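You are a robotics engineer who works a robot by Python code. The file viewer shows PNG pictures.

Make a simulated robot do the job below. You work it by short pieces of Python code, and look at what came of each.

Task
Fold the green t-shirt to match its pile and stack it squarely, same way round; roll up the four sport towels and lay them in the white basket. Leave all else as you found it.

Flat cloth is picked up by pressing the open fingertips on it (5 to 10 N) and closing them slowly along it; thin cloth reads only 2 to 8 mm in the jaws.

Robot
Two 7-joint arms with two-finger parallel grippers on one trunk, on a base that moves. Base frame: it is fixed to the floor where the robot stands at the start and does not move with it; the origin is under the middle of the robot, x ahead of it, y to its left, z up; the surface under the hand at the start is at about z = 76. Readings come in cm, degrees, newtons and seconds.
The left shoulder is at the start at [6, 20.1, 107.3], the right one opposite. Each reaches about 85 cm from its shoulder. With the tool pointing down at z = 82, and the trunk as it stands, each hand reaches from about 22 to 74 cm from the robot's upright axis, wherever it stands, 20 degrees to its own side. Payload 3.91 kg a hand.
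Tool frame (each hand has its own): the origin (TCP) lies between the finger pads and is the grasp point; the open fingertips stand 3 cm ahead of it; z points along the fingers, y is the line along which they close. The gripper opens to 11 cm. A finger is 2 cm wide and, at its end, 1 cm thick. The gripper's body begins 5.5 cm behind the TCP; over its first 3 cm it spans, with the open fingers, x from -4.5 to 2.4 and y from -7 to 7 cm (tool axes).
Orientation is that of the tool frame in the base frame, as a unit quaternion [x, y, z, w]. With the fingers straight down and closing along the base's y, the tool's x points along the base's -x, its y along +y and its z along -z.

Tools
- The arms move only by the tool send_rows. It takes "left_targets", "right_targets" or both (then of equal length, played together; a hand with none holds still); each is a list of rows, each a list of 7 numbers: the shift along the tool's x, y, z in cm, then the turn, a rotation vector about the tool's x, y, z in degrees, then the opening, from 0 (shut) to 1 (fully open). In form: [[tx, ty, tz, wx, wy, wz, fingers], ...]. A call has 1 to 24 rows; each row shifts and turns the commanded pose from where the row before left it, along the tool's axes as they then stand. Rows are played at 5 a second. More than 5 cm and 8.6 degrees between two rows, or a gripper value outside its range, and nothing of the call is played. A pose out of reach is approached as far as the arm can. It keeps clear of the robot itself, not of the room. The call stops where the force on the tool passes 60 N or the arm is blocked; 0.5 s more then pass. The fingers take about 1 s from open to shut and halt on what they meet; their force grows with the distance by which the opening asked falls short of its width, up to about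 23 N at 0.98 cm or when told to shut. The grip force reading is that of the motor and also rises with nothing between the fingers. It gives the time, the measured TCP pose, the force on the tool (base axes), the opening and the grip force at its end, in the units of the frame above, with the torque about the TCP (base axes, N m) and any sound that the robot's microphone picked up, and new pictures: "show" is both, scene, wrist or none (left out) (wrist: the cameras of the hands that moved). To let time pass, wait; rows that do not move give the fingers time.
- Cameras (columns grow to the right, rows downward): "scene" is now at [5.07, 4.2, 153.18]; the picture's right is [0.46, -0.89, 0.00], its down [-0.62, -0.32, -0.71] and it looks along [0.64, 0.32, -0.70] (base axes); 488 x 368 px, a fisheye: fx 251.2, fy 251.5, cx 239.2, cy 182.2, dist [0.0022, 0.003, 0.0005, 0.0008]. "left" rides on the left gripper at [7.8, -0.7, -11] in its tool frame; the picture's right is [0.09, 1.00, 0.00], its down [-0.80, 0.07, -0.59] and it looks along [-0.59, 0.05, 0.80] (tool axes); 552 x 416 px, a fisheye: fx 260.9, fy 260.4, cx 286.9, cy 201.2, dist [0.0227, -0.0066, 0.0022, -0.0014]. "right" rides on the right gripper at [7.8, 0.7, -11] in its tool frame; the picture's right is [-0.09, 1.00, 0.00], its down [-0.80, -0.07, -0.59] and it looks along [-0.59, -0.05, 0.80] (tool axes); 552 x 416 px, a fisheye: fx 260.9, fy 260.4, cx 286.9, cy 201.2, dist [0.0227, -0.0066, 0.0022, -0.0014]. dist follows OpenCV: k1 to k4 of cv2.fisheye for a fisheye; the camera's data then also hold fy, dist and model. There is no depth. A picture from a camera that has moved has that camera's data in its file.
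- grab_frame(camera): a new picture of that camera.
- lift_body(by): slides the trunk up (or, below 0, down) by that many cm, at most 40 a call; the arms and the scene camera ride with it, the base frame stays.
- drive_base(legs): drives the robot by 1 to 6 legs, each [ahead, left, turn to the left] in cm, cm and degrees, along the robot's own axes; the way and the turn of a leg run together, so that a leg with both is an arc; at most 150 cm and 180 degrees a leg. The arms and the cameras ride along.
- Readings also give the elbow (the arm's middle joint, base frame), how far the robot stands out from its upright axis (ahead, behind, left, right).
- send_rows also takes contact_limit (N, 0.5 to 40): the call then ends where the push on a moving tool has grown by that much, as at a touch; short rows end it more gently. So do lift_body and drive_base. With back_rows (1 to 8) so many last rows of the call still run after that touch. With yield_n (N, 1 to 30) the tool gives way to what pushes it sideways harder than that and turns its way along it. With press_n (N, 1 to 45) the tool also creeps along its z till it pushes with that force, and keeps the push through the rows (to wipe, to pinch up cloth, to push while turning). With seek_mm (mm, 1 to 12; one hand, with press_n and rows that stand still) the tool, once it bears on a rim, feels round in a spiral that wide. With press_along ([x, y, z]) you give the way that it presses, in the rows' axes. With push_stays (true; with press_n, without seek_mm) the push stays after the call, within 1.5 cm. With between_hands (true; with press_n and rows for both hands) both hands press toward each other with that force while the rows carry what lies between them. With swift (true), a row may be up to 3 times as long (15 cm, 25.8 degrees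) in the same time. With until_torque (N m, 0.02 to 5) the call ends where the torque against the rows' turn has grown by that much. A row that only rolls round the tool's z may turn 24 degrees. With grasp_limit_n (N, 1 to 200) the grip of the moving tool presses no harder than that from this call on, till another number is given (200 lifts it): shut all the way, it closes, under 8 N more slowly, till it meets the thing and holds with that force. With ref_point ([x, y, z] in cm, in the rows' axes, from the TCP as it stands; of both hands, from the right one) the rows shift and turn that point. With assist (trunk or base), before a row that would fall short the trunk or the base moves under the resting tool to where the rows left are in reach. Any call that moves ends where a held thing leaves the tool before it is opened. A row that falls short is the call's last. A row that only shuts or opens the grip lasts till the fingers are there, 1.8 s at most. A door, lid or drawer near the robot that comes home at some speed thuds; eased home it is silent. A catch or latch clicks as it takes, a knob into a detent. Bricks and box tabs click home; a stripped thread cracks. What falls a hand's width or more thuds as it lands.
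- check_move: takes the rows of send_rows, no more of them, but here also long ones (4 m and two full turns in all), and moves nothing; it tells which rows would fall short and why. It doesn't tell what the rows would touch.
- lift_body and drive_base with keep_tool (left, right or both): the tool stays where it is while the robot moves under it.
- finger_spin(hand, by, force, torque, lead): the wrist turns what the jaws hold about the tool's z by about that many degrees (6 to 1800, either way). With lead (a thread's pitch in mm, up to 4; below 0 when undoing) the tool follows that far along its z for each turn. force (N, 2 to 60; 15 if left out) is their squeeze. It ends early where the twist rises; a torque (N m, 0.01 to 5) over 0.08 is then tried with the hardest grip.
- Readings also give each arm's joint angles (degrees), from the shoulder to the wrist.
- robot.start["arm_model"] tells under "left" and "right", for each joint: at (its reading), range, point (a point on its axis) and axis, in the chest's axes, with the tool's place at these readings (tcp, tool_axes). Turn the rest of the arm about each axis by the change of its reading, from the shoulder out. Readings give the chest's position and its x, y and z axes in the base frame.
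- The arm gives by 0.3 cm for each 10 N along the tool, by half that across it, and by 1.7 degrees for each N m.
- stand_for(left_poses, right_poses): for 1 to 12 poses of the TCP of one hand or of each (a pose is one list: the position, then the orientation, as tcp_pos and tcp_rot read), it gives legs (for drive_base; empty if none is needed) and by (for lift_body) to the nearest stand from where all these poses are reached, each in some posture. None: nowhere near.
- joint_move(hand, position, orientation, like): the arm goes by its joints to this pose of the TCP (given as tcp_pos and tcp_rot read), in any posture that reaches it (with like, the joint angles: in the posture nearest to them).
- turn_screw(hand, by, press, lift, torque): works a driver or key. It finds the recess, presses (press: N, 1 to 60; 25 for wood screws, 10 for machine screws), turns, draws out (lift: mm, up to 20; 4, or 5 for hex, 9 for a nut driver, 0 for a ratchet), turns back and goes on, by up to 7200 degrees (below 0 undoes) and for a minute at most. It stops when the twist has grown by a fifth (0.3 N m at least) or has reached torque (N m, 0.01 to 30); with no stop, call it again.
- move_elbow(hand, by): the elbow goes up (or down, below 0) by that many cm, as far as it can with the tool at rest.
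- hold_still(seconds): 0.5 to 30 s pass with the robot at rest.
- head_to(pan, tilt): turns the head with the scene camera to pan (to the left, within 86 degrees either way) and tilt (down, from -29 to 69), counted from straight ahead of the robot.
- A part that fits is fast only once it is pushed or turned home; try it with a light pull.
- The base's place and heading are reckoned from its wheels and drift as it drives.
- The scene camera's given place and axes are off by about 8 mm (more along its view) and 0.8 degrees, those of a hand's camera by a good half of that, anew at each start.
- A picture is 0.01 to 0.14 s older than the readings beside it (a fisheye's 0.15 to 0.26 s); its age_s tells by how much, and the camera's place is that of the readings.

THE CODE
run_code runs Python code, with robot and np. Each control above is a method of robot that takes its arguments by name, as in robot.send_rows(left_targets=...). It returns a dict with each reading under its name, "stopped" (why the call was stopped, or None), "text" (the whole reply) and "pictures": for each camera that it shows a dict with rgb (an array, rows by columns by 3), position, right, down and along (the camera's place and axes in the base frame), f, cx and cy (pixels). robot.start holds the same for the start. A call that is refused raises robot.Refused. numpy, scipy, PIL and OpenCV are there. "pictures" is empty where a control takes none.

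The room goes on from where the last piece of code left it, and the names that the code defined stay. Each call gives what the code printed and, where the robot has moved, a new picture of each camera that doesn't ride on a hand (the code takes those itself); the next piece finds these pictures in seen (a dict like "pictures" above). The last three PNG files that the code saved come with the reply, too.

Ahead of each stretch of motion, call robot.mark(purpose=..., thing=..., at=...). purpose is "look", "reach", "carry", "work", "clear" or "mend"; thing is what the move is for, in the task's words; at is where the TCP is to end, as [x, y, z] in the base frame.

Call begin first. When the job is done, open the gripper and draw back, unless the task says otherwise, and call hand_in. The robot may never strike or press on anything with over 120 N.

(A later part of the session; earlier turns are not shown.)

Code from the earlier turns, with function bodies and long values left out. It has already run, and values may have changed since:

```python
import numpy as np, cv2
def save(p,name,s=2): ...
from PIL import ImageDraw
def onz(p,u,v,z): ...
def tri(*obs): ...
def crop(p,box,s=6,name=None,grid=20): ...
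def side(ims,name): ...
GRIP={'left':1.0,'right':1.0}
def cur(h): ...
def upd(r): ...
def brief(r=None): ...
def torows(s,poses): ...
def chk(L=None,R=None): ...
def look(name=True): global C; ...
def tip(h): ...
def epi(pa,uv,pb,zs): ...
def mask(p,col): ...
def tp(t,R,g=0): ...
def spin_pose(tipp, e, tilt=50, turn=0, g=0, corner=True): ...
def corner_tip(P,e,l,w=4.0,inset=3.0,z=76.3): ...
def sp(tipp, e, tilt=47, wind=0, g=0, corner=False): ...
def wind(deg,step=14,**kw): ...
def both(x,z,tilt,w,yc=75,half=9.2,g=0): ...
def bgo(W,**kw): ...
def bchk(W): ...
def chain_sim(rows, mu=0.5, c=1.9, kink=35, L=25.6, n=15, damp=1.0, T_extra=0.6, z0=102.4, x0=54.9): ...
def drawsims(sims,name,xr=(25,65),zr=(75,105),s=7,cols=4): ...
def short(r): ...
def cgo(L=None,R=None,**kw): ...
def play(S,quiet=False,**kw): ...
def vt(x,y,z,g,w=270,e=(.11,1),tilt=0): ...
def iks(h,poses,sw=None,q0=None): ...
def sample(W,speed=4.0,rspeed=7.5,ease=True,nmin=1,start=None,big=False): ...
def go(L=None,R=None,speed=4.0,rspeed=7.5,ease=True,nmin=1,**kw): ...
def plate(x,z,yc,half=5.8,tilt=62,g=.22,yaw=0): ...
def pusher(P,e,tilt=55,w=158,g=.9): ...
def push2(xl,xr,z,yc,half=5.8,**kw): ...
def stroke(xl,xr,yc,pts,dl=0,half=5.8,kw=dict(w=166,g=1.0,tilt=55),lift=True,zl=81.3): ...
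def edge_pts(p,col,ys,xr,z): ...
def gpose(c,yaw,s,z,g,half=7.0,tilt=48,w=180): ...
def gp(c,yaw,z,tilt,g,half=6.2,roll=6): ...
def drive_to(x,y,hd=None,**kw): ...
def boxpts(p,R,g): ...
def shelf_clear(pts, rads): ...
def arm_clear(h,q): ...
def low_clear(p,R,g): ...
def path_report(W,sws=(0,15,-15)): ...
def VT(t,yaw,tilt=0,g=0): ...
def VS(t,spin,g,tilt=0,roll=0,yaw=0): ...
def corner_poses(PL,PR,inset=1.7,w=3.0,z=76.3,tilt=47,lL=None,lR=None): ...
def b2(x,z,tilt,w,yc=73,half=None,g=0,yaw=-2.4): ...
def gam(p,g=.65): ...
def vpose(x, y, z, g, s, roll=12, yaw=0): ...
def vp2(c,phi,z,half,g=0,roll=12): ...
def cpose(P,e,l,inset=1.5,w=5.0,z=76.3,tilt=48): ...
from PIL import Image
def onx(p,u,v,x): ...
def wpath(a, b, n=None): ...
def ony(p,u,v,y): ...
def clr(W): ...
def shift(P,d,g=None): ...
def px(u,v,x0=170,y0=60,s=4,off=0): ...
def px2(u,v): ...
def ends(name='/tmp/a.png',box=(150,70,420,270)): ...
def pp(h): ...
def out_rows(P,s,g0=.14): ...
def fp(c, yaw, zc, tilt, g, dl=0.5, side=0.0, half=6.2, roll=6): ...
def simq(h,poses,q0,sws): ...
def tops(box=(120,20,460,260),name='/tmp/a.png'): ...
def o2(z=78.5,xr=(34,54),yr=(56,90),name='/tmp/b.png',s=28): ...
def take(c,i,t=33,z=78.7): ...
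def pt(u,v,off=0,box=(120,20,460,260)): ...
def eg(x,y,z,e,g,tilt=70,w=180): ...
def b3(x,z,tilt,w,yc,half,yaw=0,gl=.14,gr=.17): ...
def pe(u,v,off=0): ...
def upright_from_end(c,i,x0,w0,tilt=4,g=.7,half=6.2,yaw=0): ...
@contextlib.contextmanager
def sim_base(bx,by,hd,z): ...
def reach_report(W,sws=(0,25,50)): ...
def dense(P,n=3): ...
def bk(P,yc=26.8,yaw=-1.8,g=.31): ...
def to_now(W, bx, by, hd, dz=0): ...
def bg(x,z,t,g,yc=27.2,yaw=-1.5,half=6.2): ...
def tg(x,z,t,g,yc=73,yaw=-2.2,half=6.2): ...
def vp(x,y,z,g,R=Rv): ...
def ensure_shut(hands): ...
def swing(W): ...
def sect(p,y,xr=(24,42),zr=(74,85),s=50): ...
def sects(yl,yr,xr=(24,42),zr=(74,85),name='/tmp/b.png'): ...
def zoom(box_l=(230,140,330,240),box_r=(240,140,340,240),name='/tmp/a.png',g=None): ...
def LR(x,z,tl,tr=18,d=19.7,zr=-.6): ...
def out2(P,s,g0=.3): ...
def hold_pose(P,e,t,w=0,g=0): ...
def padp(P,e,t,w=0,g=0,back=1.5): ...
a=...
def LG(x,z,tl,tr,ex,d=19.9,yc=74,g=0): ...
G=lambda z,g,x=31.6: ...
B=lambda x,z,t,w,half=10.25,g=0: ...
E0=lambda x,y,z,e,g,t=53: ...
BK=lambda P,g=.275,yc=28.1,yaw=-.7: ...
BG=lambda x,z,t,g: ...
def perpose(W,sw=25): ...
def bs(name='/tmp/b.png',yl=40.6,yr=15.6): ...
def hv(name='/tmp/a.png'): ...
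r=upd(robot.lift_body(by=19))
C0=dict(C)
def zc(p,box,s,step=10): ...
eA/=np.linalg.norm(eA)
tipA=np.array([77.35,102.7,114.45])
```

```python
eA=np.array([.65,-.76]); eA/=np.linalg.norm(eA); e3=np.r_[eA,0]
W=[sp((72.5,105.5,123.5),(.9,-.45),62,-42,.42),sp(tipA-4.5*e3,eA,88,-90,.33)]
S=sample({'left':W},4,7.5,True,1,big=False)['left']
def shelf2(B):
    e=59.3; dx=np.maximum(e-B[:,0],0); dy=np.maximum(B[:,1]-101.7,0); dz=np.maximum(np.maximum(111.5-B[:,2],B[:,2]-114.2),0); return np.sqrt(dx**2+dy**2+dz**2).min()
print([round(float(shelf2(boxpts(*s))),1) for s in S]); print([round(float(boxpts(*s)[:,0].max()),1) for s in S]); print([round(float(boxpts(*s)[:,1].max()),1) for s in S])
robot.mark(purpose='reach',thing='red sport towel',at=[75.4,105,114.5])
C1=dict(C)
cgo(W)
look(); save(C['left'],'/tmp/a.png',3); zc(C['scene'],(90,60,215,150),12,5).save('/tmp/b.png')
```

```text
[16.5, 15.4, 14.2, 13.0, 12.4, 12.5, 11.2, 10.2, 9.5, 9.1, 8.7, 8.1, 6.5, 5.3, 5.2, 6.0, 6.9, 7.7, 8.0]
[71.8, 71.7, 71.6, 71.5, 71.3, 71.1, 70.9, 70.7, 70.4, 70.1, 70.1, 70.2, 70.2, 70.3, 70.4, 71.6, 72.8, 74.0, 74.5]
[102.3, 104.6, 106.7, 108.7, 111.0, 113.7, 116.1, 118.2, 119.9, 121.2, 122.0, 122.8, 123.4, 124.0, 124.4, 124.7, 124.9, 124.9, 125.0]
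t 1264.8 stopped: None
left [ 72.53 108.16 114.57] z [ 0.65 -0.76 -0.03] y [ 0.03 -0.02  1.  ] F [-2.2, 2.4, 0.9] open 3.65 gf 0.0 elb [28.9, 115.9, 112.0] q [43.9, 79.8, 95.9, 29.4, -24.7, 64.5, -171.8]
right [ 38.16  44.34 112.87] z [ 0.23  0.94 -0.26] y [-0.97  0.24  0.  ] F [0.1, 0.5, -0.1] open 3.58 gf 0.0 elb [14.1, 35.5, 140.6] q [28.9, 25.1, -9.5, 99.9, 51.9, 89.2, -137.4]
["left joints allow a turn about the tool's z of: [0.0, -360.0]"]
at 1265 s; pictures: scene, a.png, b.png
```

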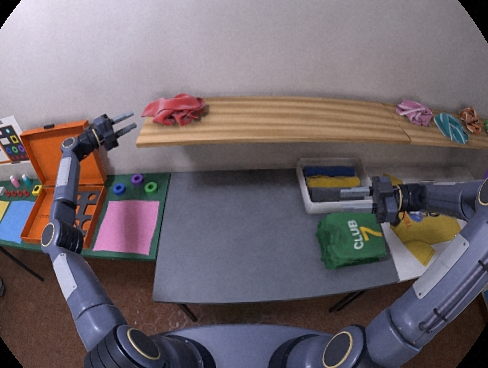

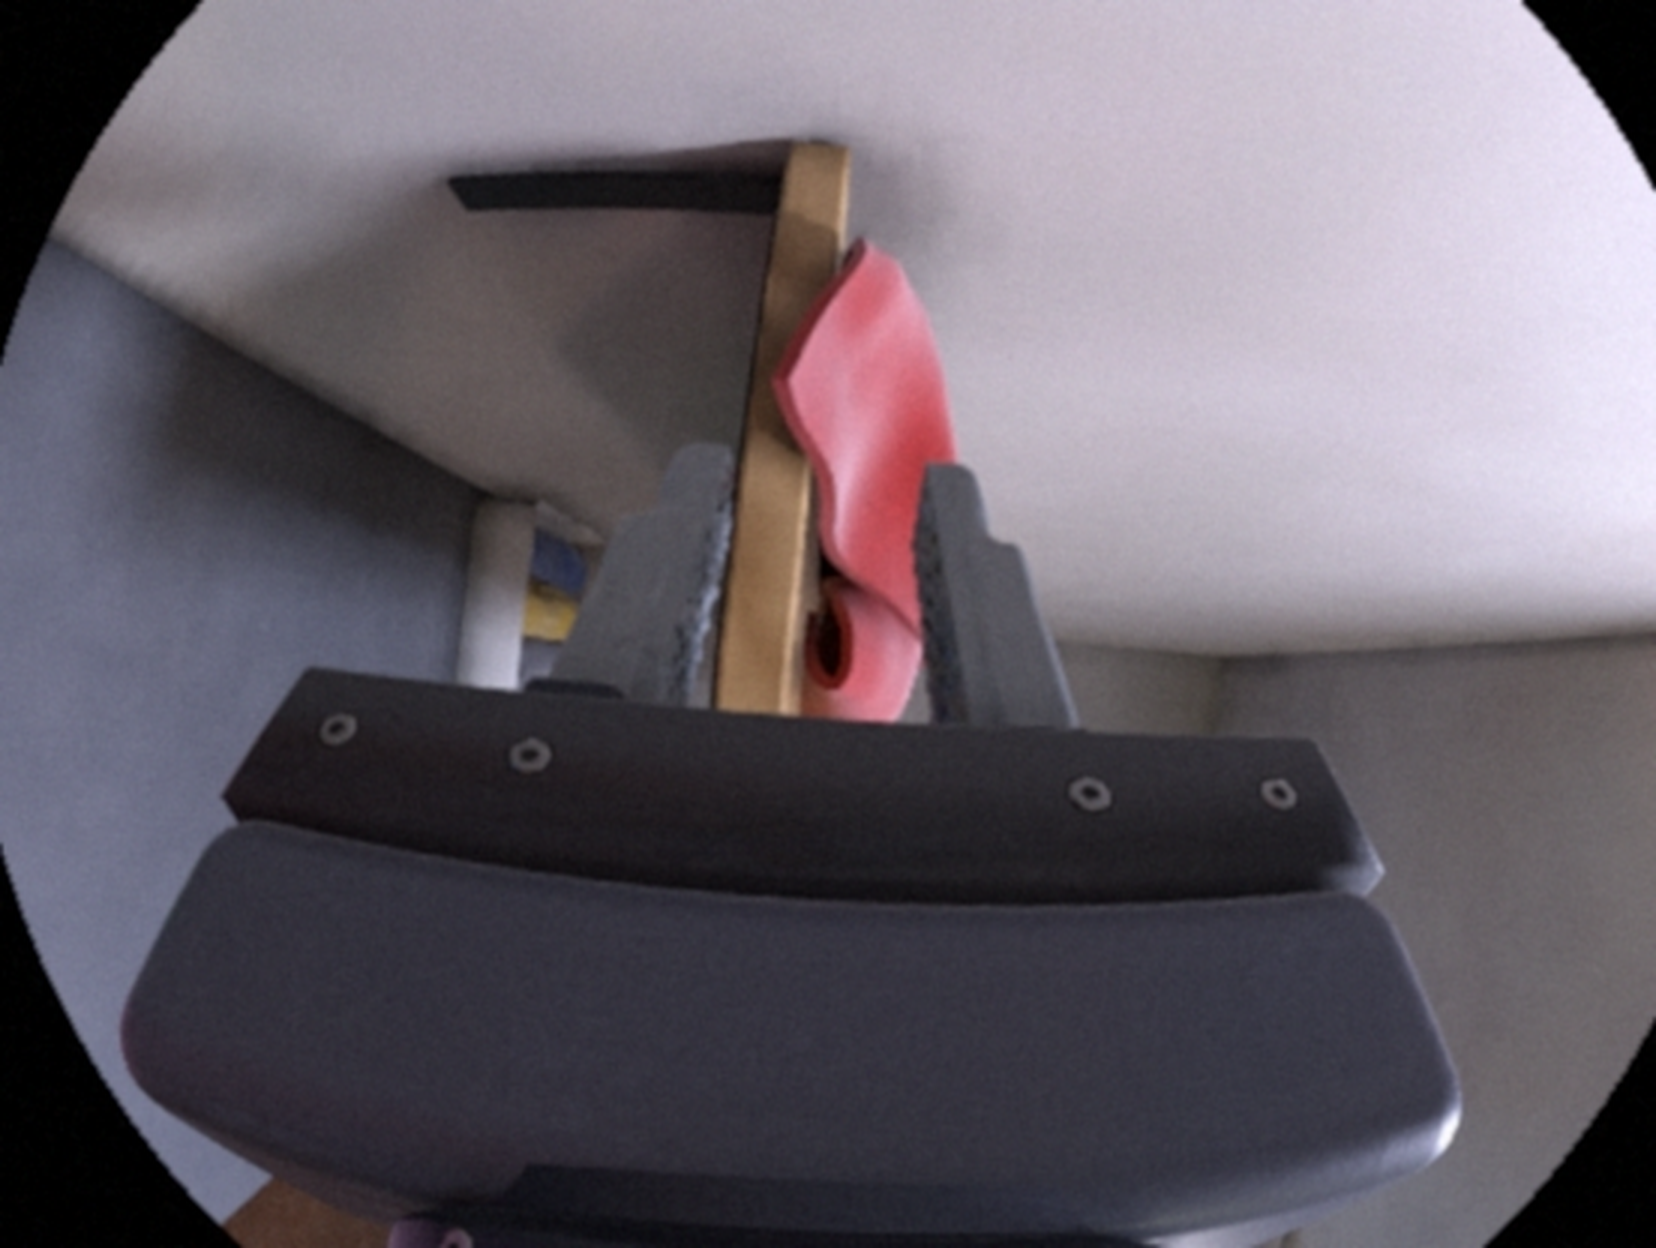

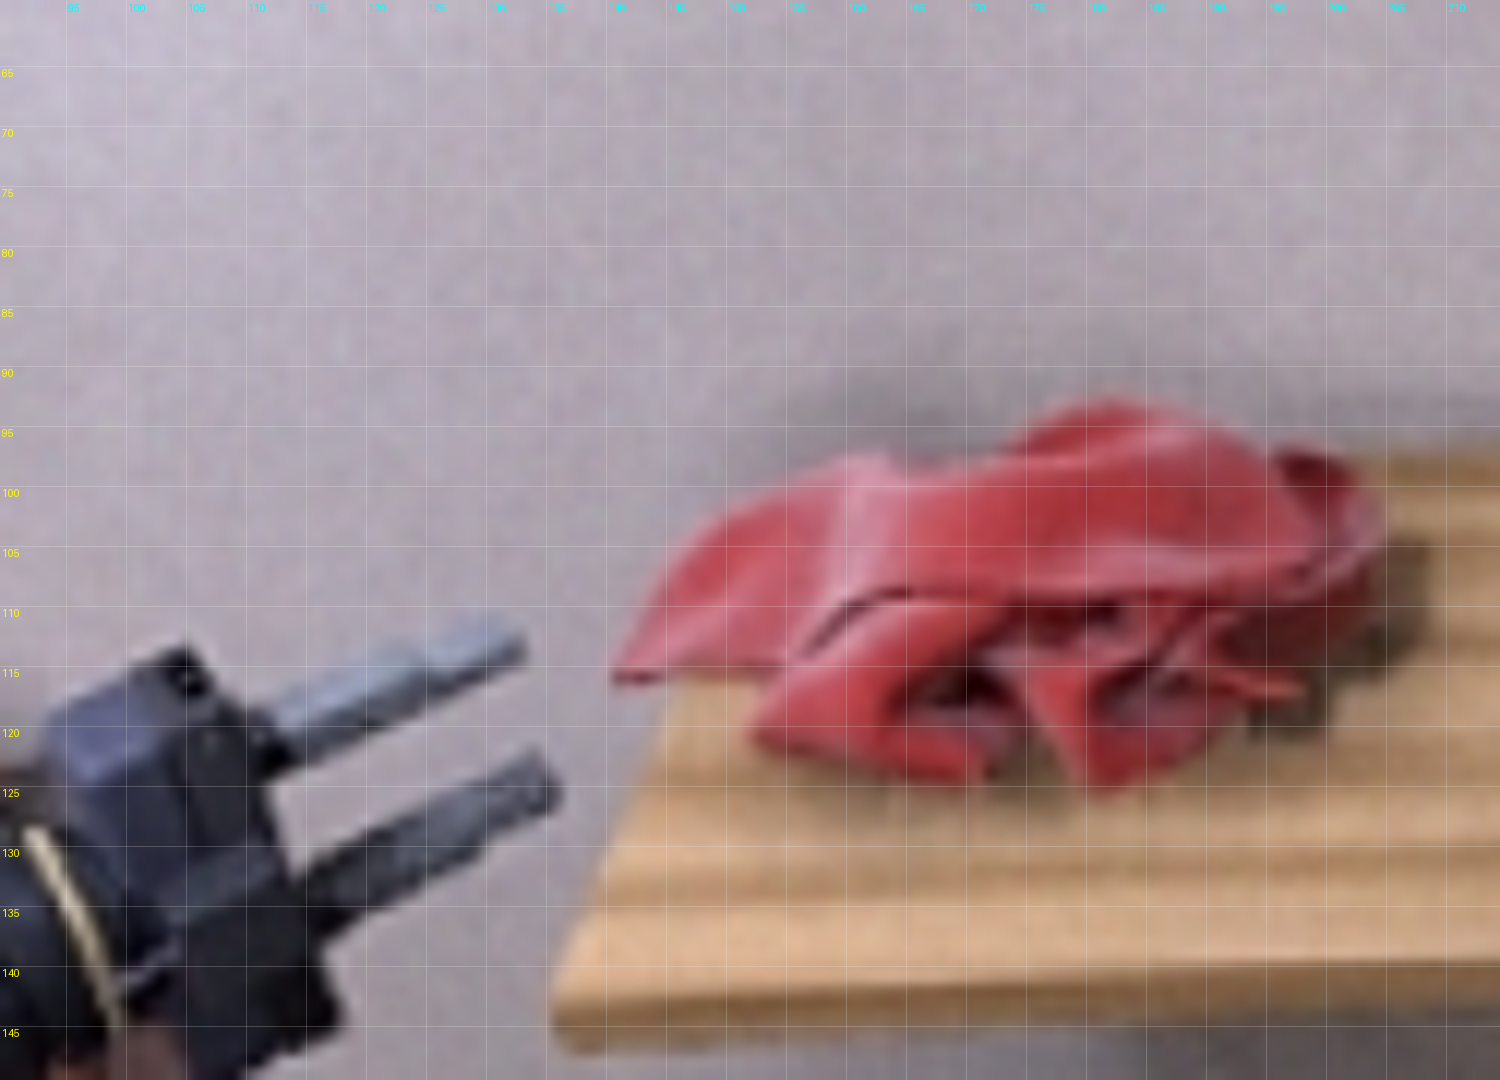

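```python
cn,er=tri((C['left'],783/3-.33,381/3-.33),(C1['left'],383,73.5)); print(cn,er)
print('shelf back top corner',tri((C['left'],850/3-.33,148/3-.33),(C1['left'],339,116)))
print('long edge', np.round(onz(C1['left'],372,87,114.0),1),np.round(onz(C1['left'],364,101,114.6),1))
print('short edge', np.round(onz(C1['left'],363,65,114.5),1))
print(tip('left'))
```

```text
[ 77.26 104.92 112.93] [0.13655212457323598, 0.13655212457323387]
shelf back top corner (array([ 85.88, 102.15, 113.47]), [0.3519447144772102, 0.3519447144771792])
long edge [ 78.5 103.9 114. ] [ 80.4 103.5 114.6]
short edge [ 75.1 101.7 114.5]
[ 74.5  105.9  114.47]
at 1265 s; pictures: none, as the robot has not moved
```

```python
tipA=np.array([78.45,103.05,113.7])
robot.mark(purpose='reach',thing='red sport towel',at=list(np.round(tipA-3*e3,1)))
r=cgo([sp(tipA-3*e3,eA,88,-90,.33),sp(tipA,eA,88,-90,.33)],speed=1.0,contact_limit=5)
look(); a=crop(C['left'],(200,60,360,230),5,grid=0)
if not r['stopped']:
    r=upd(robot.send_rows(left_targets=[[0,0,0,0,0,0,g] for g in (.26,.19,.12,.06,0,0,0)])); GRIP['left']=0.; ensure_shut(['left']); brief()
look(); side([a,crop(C['left'],(200,60,360,230),5,grid=0)],'/tmp/a.png'); zc(C['scene'],(90,60,215,150),12,5).save('/tmp/b.png')
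```

```text
NOT MOVED: left hand would fall short: row 2 (row 2: joint 3, 7 at its end (1 is at the shoulder); short by 2.0 cm and 0.0 degrees; no clear posture reaches the last pose from here; it does with the base 10.0 cm ahead and 0.0 to the left; it does with the tool turned by [0.0, 0.0, 15.0] degrees about the base axes; with assist the robot looks for a place from which the rows are in reach)
Traceback (most recent call last):
  File "code377", line 3, in <module>
    r=cgo([sp(tipA-3*e3,eA,88,-90,.33),sp(tipA,eA,88,-90,.33)],speed=1.0,contact_limit=5)
  File "code107", line 9, in cgo
    print('NOT MOVED:',r['text']); raise RuntimeError('reach')
                                   ^^^^^^^^^^^^^^^^^^^^^^^^^^^
RuntimeError: reach
at 1265 s; pictures: scene
```

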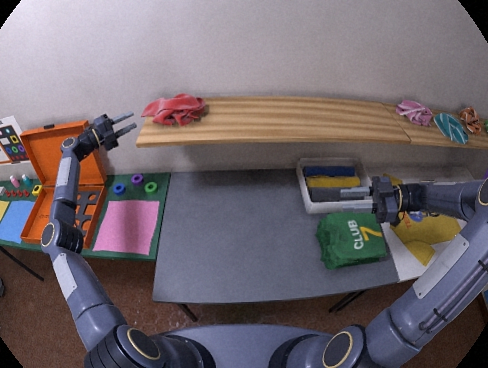

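```python
for e in [(.65,-.76),(.72,-.69),(.78,-.62)]:
  for w in (-90,-80,-70):
    for t in (88,78):
        ee=np.r_[np.array(e)/np.linalg.norm(e),0]
        rr=robot.check_move(left_targets=torows(cur('left'),[sp(tipA-3*ee,e,t,w,.33),sp(tipA,e,t,w,.33)]))
        print(e,w,t,rr['text'][:110])
```

```text
(0.65, -0.76) -90 88 left hand would fall short: row 2 (row 2: joint 3, 7 at its end (1 is at the shoulder); short by 2.0 cm and 0.
(0.65, -0.76) -90 78 left hand would fall short: row 2 (row 2: joint 4, 7 at its end (1 is at the shoulder); short by 1.1 cm and 0.
(0.65, -0.76) -80 88 every row is in reach
(0.65, -0.76) -80 78 left hand would fall short: row 2 (row 2: joint 4 at its end (1 is at the shoulder); short by 1.1 cm and 0.0 d
(0.65, -0.76) -70 88 every row is in reach
(0.65, -0.76) -70 78 left hand would fall short: row 2 (row 2: joint 4 at its end (1 is at the shoulder); short by 1.1 cm and 0.0 d
(0.72, -0.69) -90 88 every row is in reach
(0.72, -0.69) -90 78 every row is in reach
(0.72, -0.69) -80 88 every row is in reach
(0.72, -0.69) -80 78 every row is in reach
(0.72, -0.69) -70 88 every row is in reach
(0.72, -0.69) -70 78 every row is in reach
(0.78, -0.62) -90 88 every row is in reach
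(0.78, -0.62) -90 78 every row is in reach
(0.78, -0.62) -80 88 every row is in reach
(0.78, -0.62) -80 78 every row is in reach
(0.78, -0.62) -70 88 every row is in reach
(0.78, -0.62) -70 78 every row is in reach
at 1265 s; pictures: scene
```

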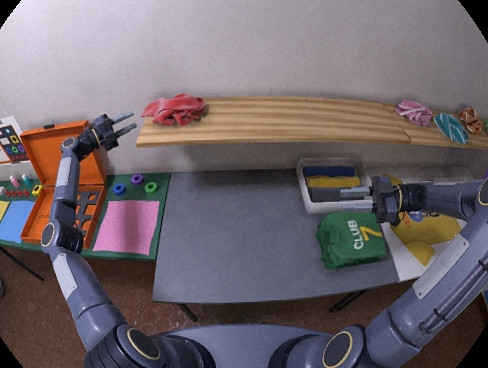

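```python
eA=np.array([.69,-.72]); eA/=np.linalg.norm(eA); e3=np.r_[eA,0]
tipA=np.array([78.55,103.15,113.7])
r=cgo([sp(tipA-3*e3,eA,88,-82,.33),sp(tipA,eA,88,-82,.33)],speed=1.0,contact_limit=5)
look(); a=crop(C['left'],(200,60,360,230),5,grid=0)
if not r['stopped']:
    r=upd(robot.send_rows(left_targets=[[0,0,0,0,0,0,g] for g in (.26,.19,.12,.06,0,0,0)])); GRIP['left']=0.; ensure_shut(['left']); brief()
look(); side([a,crop(C['left'],(200,60,360,230),5,grid=0)],'/tmp/a.png'); zc(C['scene'],(90,60,215,150),12,5).save('/tmp/b.png')
```

```text
t 1268.1 stopped: None
left [ 76.46 105.49 113.67] z [ 0.69 -0.73 -0.04] y [0.12 0.06 0.99] F [-2.0, 2.2, 0.9] open 3.65 gf 0.1 elb [32.2, 111.8, 112.7] q [34.9, 81.0, 93.6, 18.6, -24.2, 62.7, -167.3]
right [ 38.16  44.34 112.87] z [ 0.23  0.94 -0.26] y [-0.97  0.24  0.  ] F [0.0, 0.6, -0.2] open 3.58 gf 0.1 elb [14.1, 35.5, 140.6] q [28.9, 25.1, -9.5, 99.9, 51.9, 89.2, -137.4]
["left joints allow a turn about the tool's z of: [0.0, -340.0]"]
t 1271.1 stopped: None
left [ 76.41 105.44 113.81] z [ 0.69 -0.72 -0.03] y [0.12 0.07 0.99] F [-1.6, 2.4, 4.0] open 0.32 gf 22.7 elb [32.0, 112.0, 112.5] q [35.3, 81.2, 93.9, 19.5, -23.8, 62.1, -167.2]
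right [ 38.16  44.33 112.86] z [ 0.23  0.94 -0.26] y [-0.97  0.24  0.  ] F [0.0, 0.6, 0.0] open 3.58 gf 0.0 elb [14.1, 35.5, 140.6] q [28.9, 25.1, -9.5, 99.9, 51.9, 89.2, -137.4]
["left joints allow a turn about the tool's z of: [0.0, -340.0]"]
at 1271 s; pictures: scene, a.png, b.png
```

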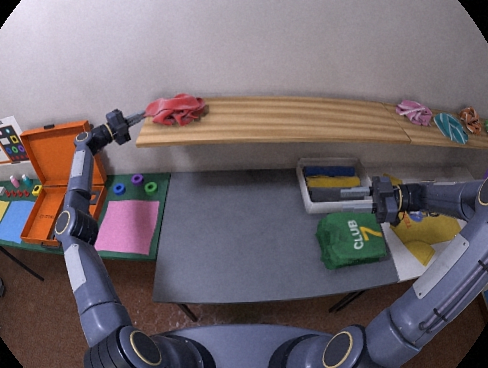

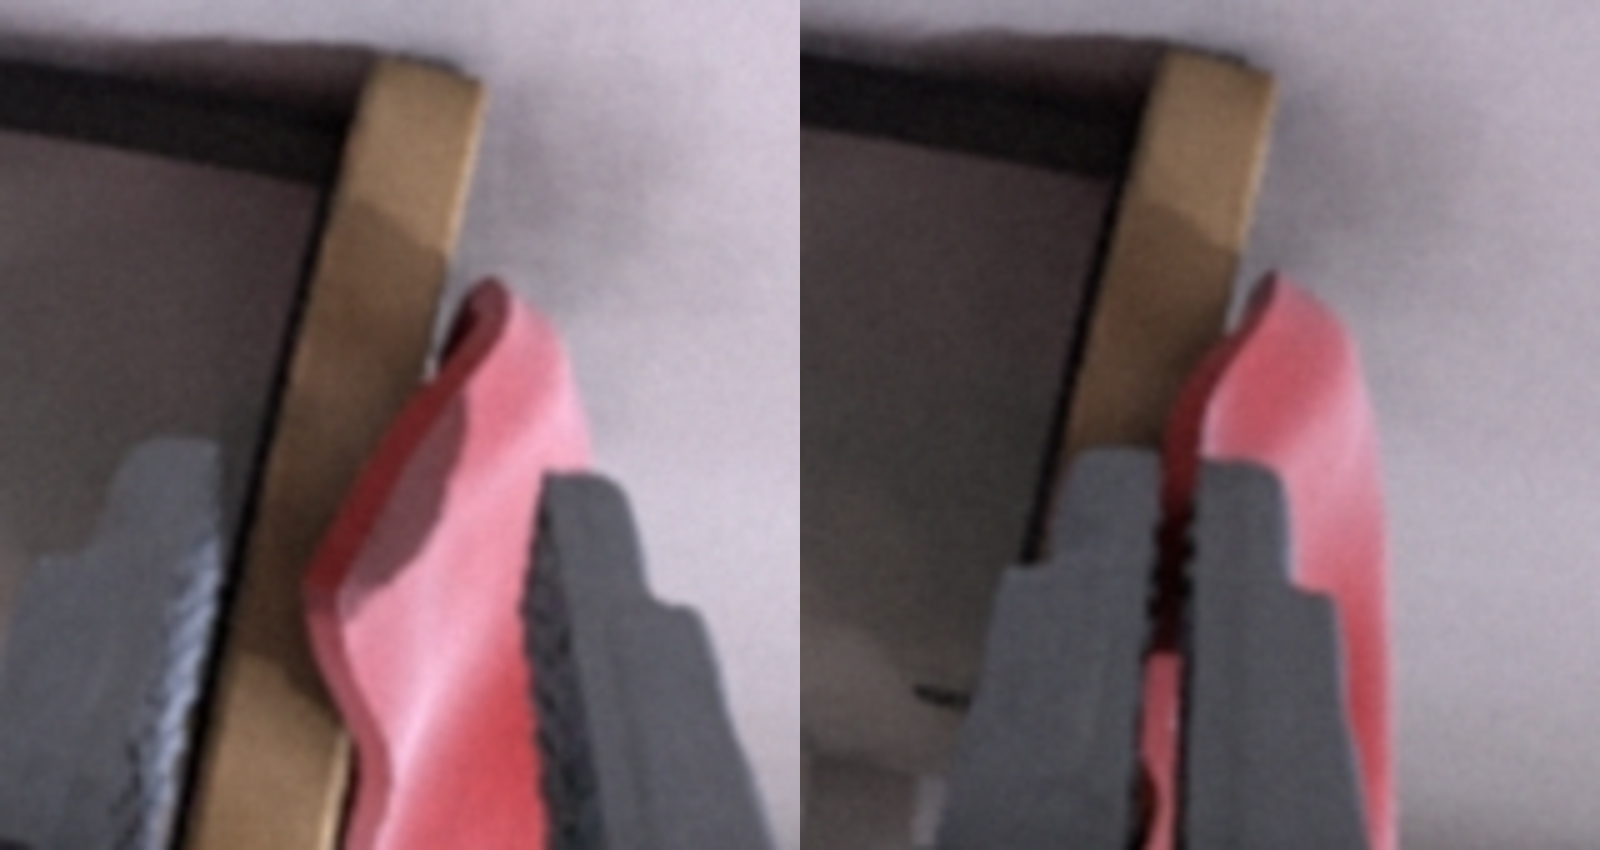

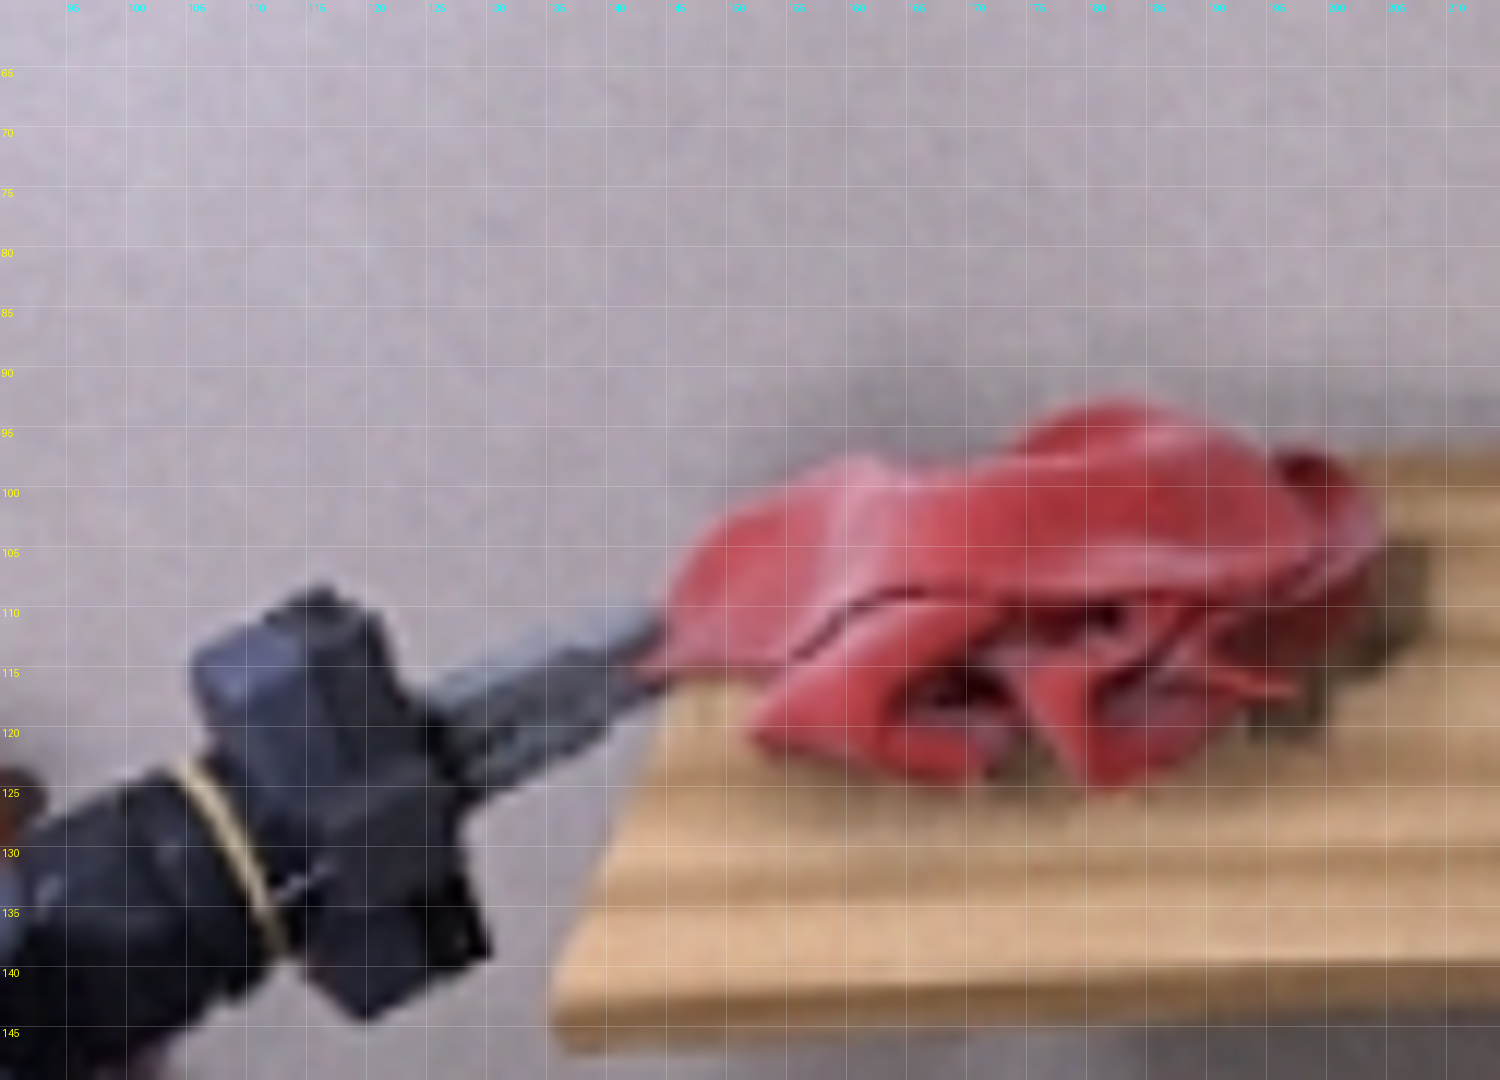

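```python
W=[sp((78,103.6,117.5),eA,88,-78,0),sp((75,101.5,127),eA,84,-55,0),sp((69,97,139),(.68,-.73),76,-25,0),sp((58,92,143),(.55,-.83),66,-5,0),sp((47,87,139),(.35,-1),56,0,0),sp((42,83,131),(.2,-1),48,0,0)]
print(chk(W,None)['text'])
S=sample({'left':W},3.2,7.5,True,1,big=False)['left']
print([round(float(shelf2(boxpts(*s))),1) for s in S])
robot.mark(purpose='carry',thing='red sport towel',at=[42,85,133])
cgo(W,speed=3.2)
upd(robot.hold_still(seconds=1.0))
look(); save(C['scene'],'/tmp/a.png',3); hv('/tmp/b.png')
```

```text
every row is in reach
every row is in reach
[4.4, 4.0, 4.1, 6.9, 8.3, 10.7, 13.8, 16.9, 18.2, 19.4, 21.2, 23.3, 25.4, 26.2, 26.8, 27.2, 27.4, 27.3, 26.6, 25.0, 23.9]
t 1275.9 stopped: None
left [ 41.64  84.89 132.86] z [ 0.14 -0.73 -0.67] y [ 0.98  0.2  -0.  ] F [-2.2, 2.0, -0.4] open 0.29 gf 23.2 elb [12.2, 114.8, 139.0] q [58.8, 24.7, 91.1, 85.3, -6.8, 72.4, -50.0]
right [ 38.16  44.31 112.87] z [ 0.23  0.94 -0.26] y [-0.97  0.24  0.  ] F [-0.1, 0.7, -0.1] open 3.58 gf 0.1 elb [14.1, 35.4, 140.6] q [28.9, 25.2, -9.5, 99.8, 52.0, 89.2, -137.3]
["left joints allow a turn about the tool's z of: [160.0, -240.0]"]
at 1280 s; pictures: scene, a.png, b.png
```

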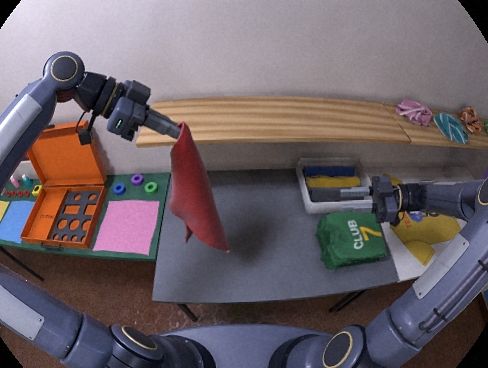

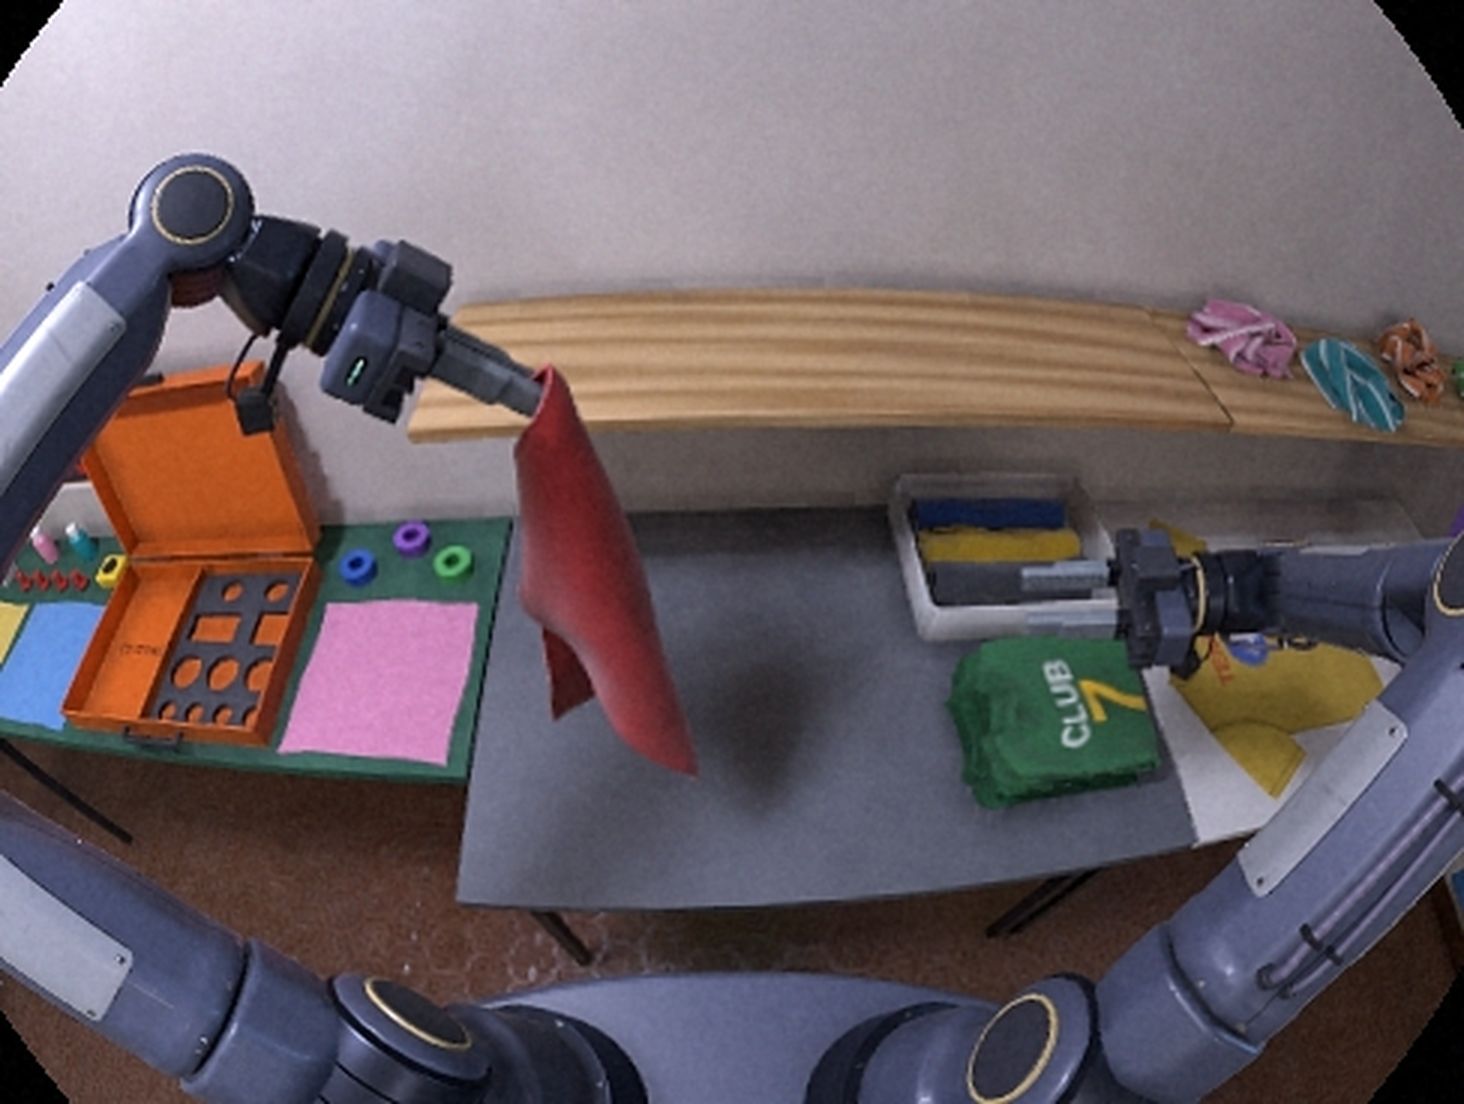

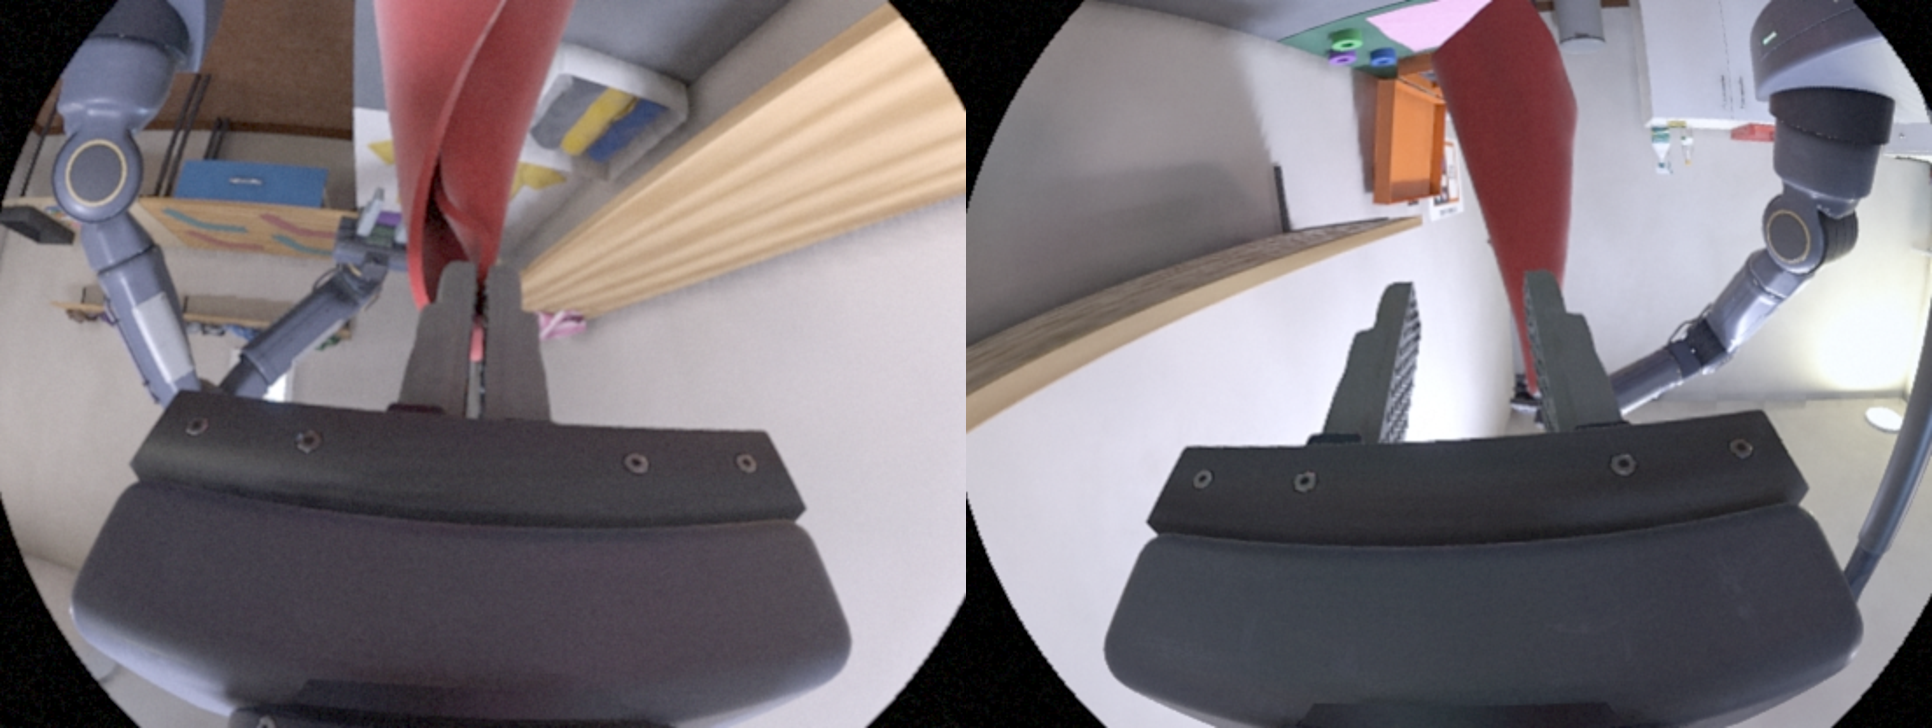

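```python
side([zc(gam(C['scene']),(150,110,250,270),6),zc(gam(C['right']),(250,0,370,240),4),zc(gam(C['left']),(190,0,350,220),4)],'/tmp/a.png')
print(tri((C['scene'],232,258),(C['right'],(1435-966)/1.75,55/1.75)))
print(tri((C['scene'],174,201),(C['right'],(1577-966)/1.75,110/1.75)))
for p,u,v in [(C['scene'],232,258),(C['scene'],185,240),(C['scene'],174,201)]:
    print([ (z,np.round(onz(p,u,v,z)[:2],1).tolist(),round(float(np.linalg.norm(onz(p,u,v,z)-np.array([42,84.5,132.5]))),1)) for z in (112,108,100,95,88)])
```

```text
(array([41.2 , 73.21, 92.86]), [6.645184753143644, 6.645184753143627])
(array([ 40.02,  88.63, 103.36]), [5.611979620798468, 5.61197962079846])
[(112, [25.3, 74.0], 28.5), (108, [27.1, 74.0], 30.5), (100, [30.7, 74.1], 35.9), (95, [33.0, 74.2], 39.9), (88, [36.2, 74.3], 46.0)]
[(112, [29.7, 83.9], 23.9), (108, [31.9, 84.8], 26.5), (100, [36.3, 86.6], 33.1), (95, [39.1, 87.7], 37.8), (88, [43.0, 89.3], 44.8)]
[(112, [40.4, 87.5], 20.8), (108, [43.5, 88.7], 24.9), (100, [49.7, 91.1], 34.1), (95, [53.6, 92.6], 40.1), (88, [59.1, 94.7], 48.8)]
at 1280 s; pictures: a.png
```

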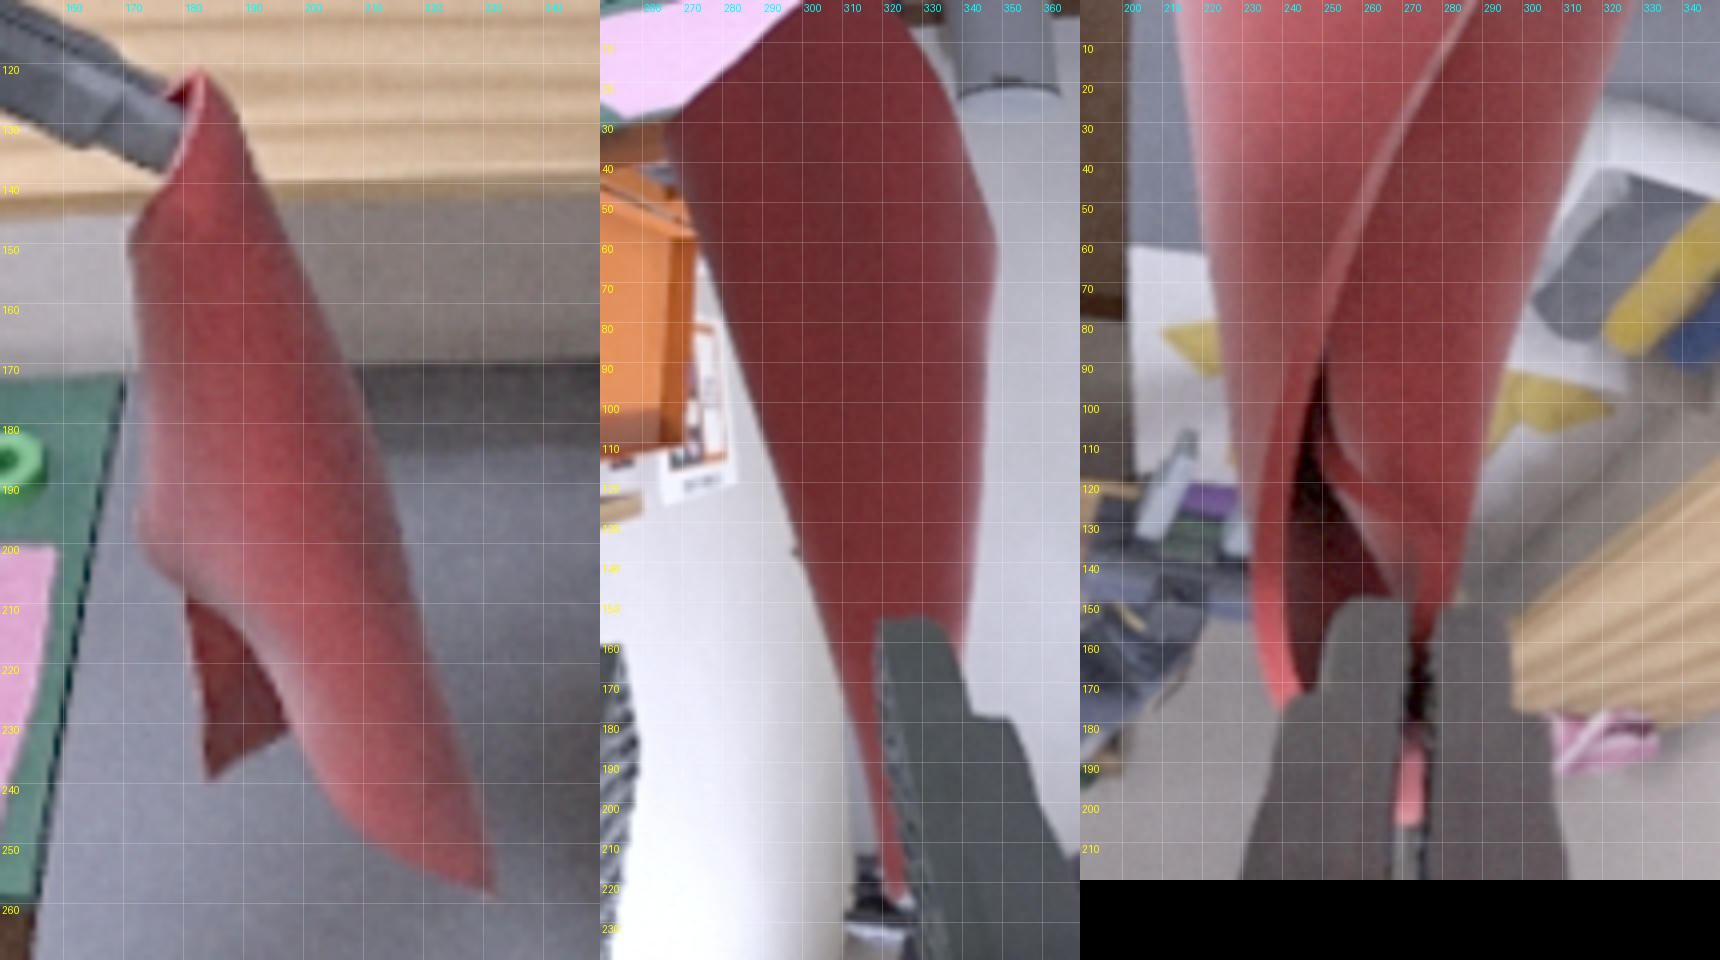

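```python
W=[sp((41,83,128),(.25,-1),25,0,0),sp((40,83,125.5),(.3,-1),0.1,0,0)]
print(chk(W,None)['text'])
robot.mark(purpose='work',thing='red sport towel',at=[40,83,128.5])
cgo(W,speed=3,rspeed=6)
upd(robot.hold_still(seconds=1.0))
look(); save(C['scene'],'/tmp/a.png',3); hv('/tmp/b.png')
```

```text
every row is in reach
every row is in reach
t 1286.6 stopped: None
left [ 39.98  82.95 128.5 ] z [ 0.  0. -1.] y [0.96 0.29 0.  ] F [0.3, 0.5, -0.7] open 0.29 gf 23.5 elb [19.6, 105.7, 141.5] q [11.2, 27.1, 61.5, 77.0, -37.6, 103.9, -24.8]
right [ 38.15  44.26 112.85] z [ 0.23  0.94 -0.26] y [-0.97  0.24  0.  ] F [-0.1, 0.7, 0.0] open 3.58 gf 0.0 elb [14.1, 35.5, 140.6] q [28.9, 25.2, -9.5, 99.8, 52.0, 89.2, -137.4]
["left joints allow a turn about the tool's z of: [160.0, -210.0]"]
at 1290 s; pictures: scene, a.png, b.png
```

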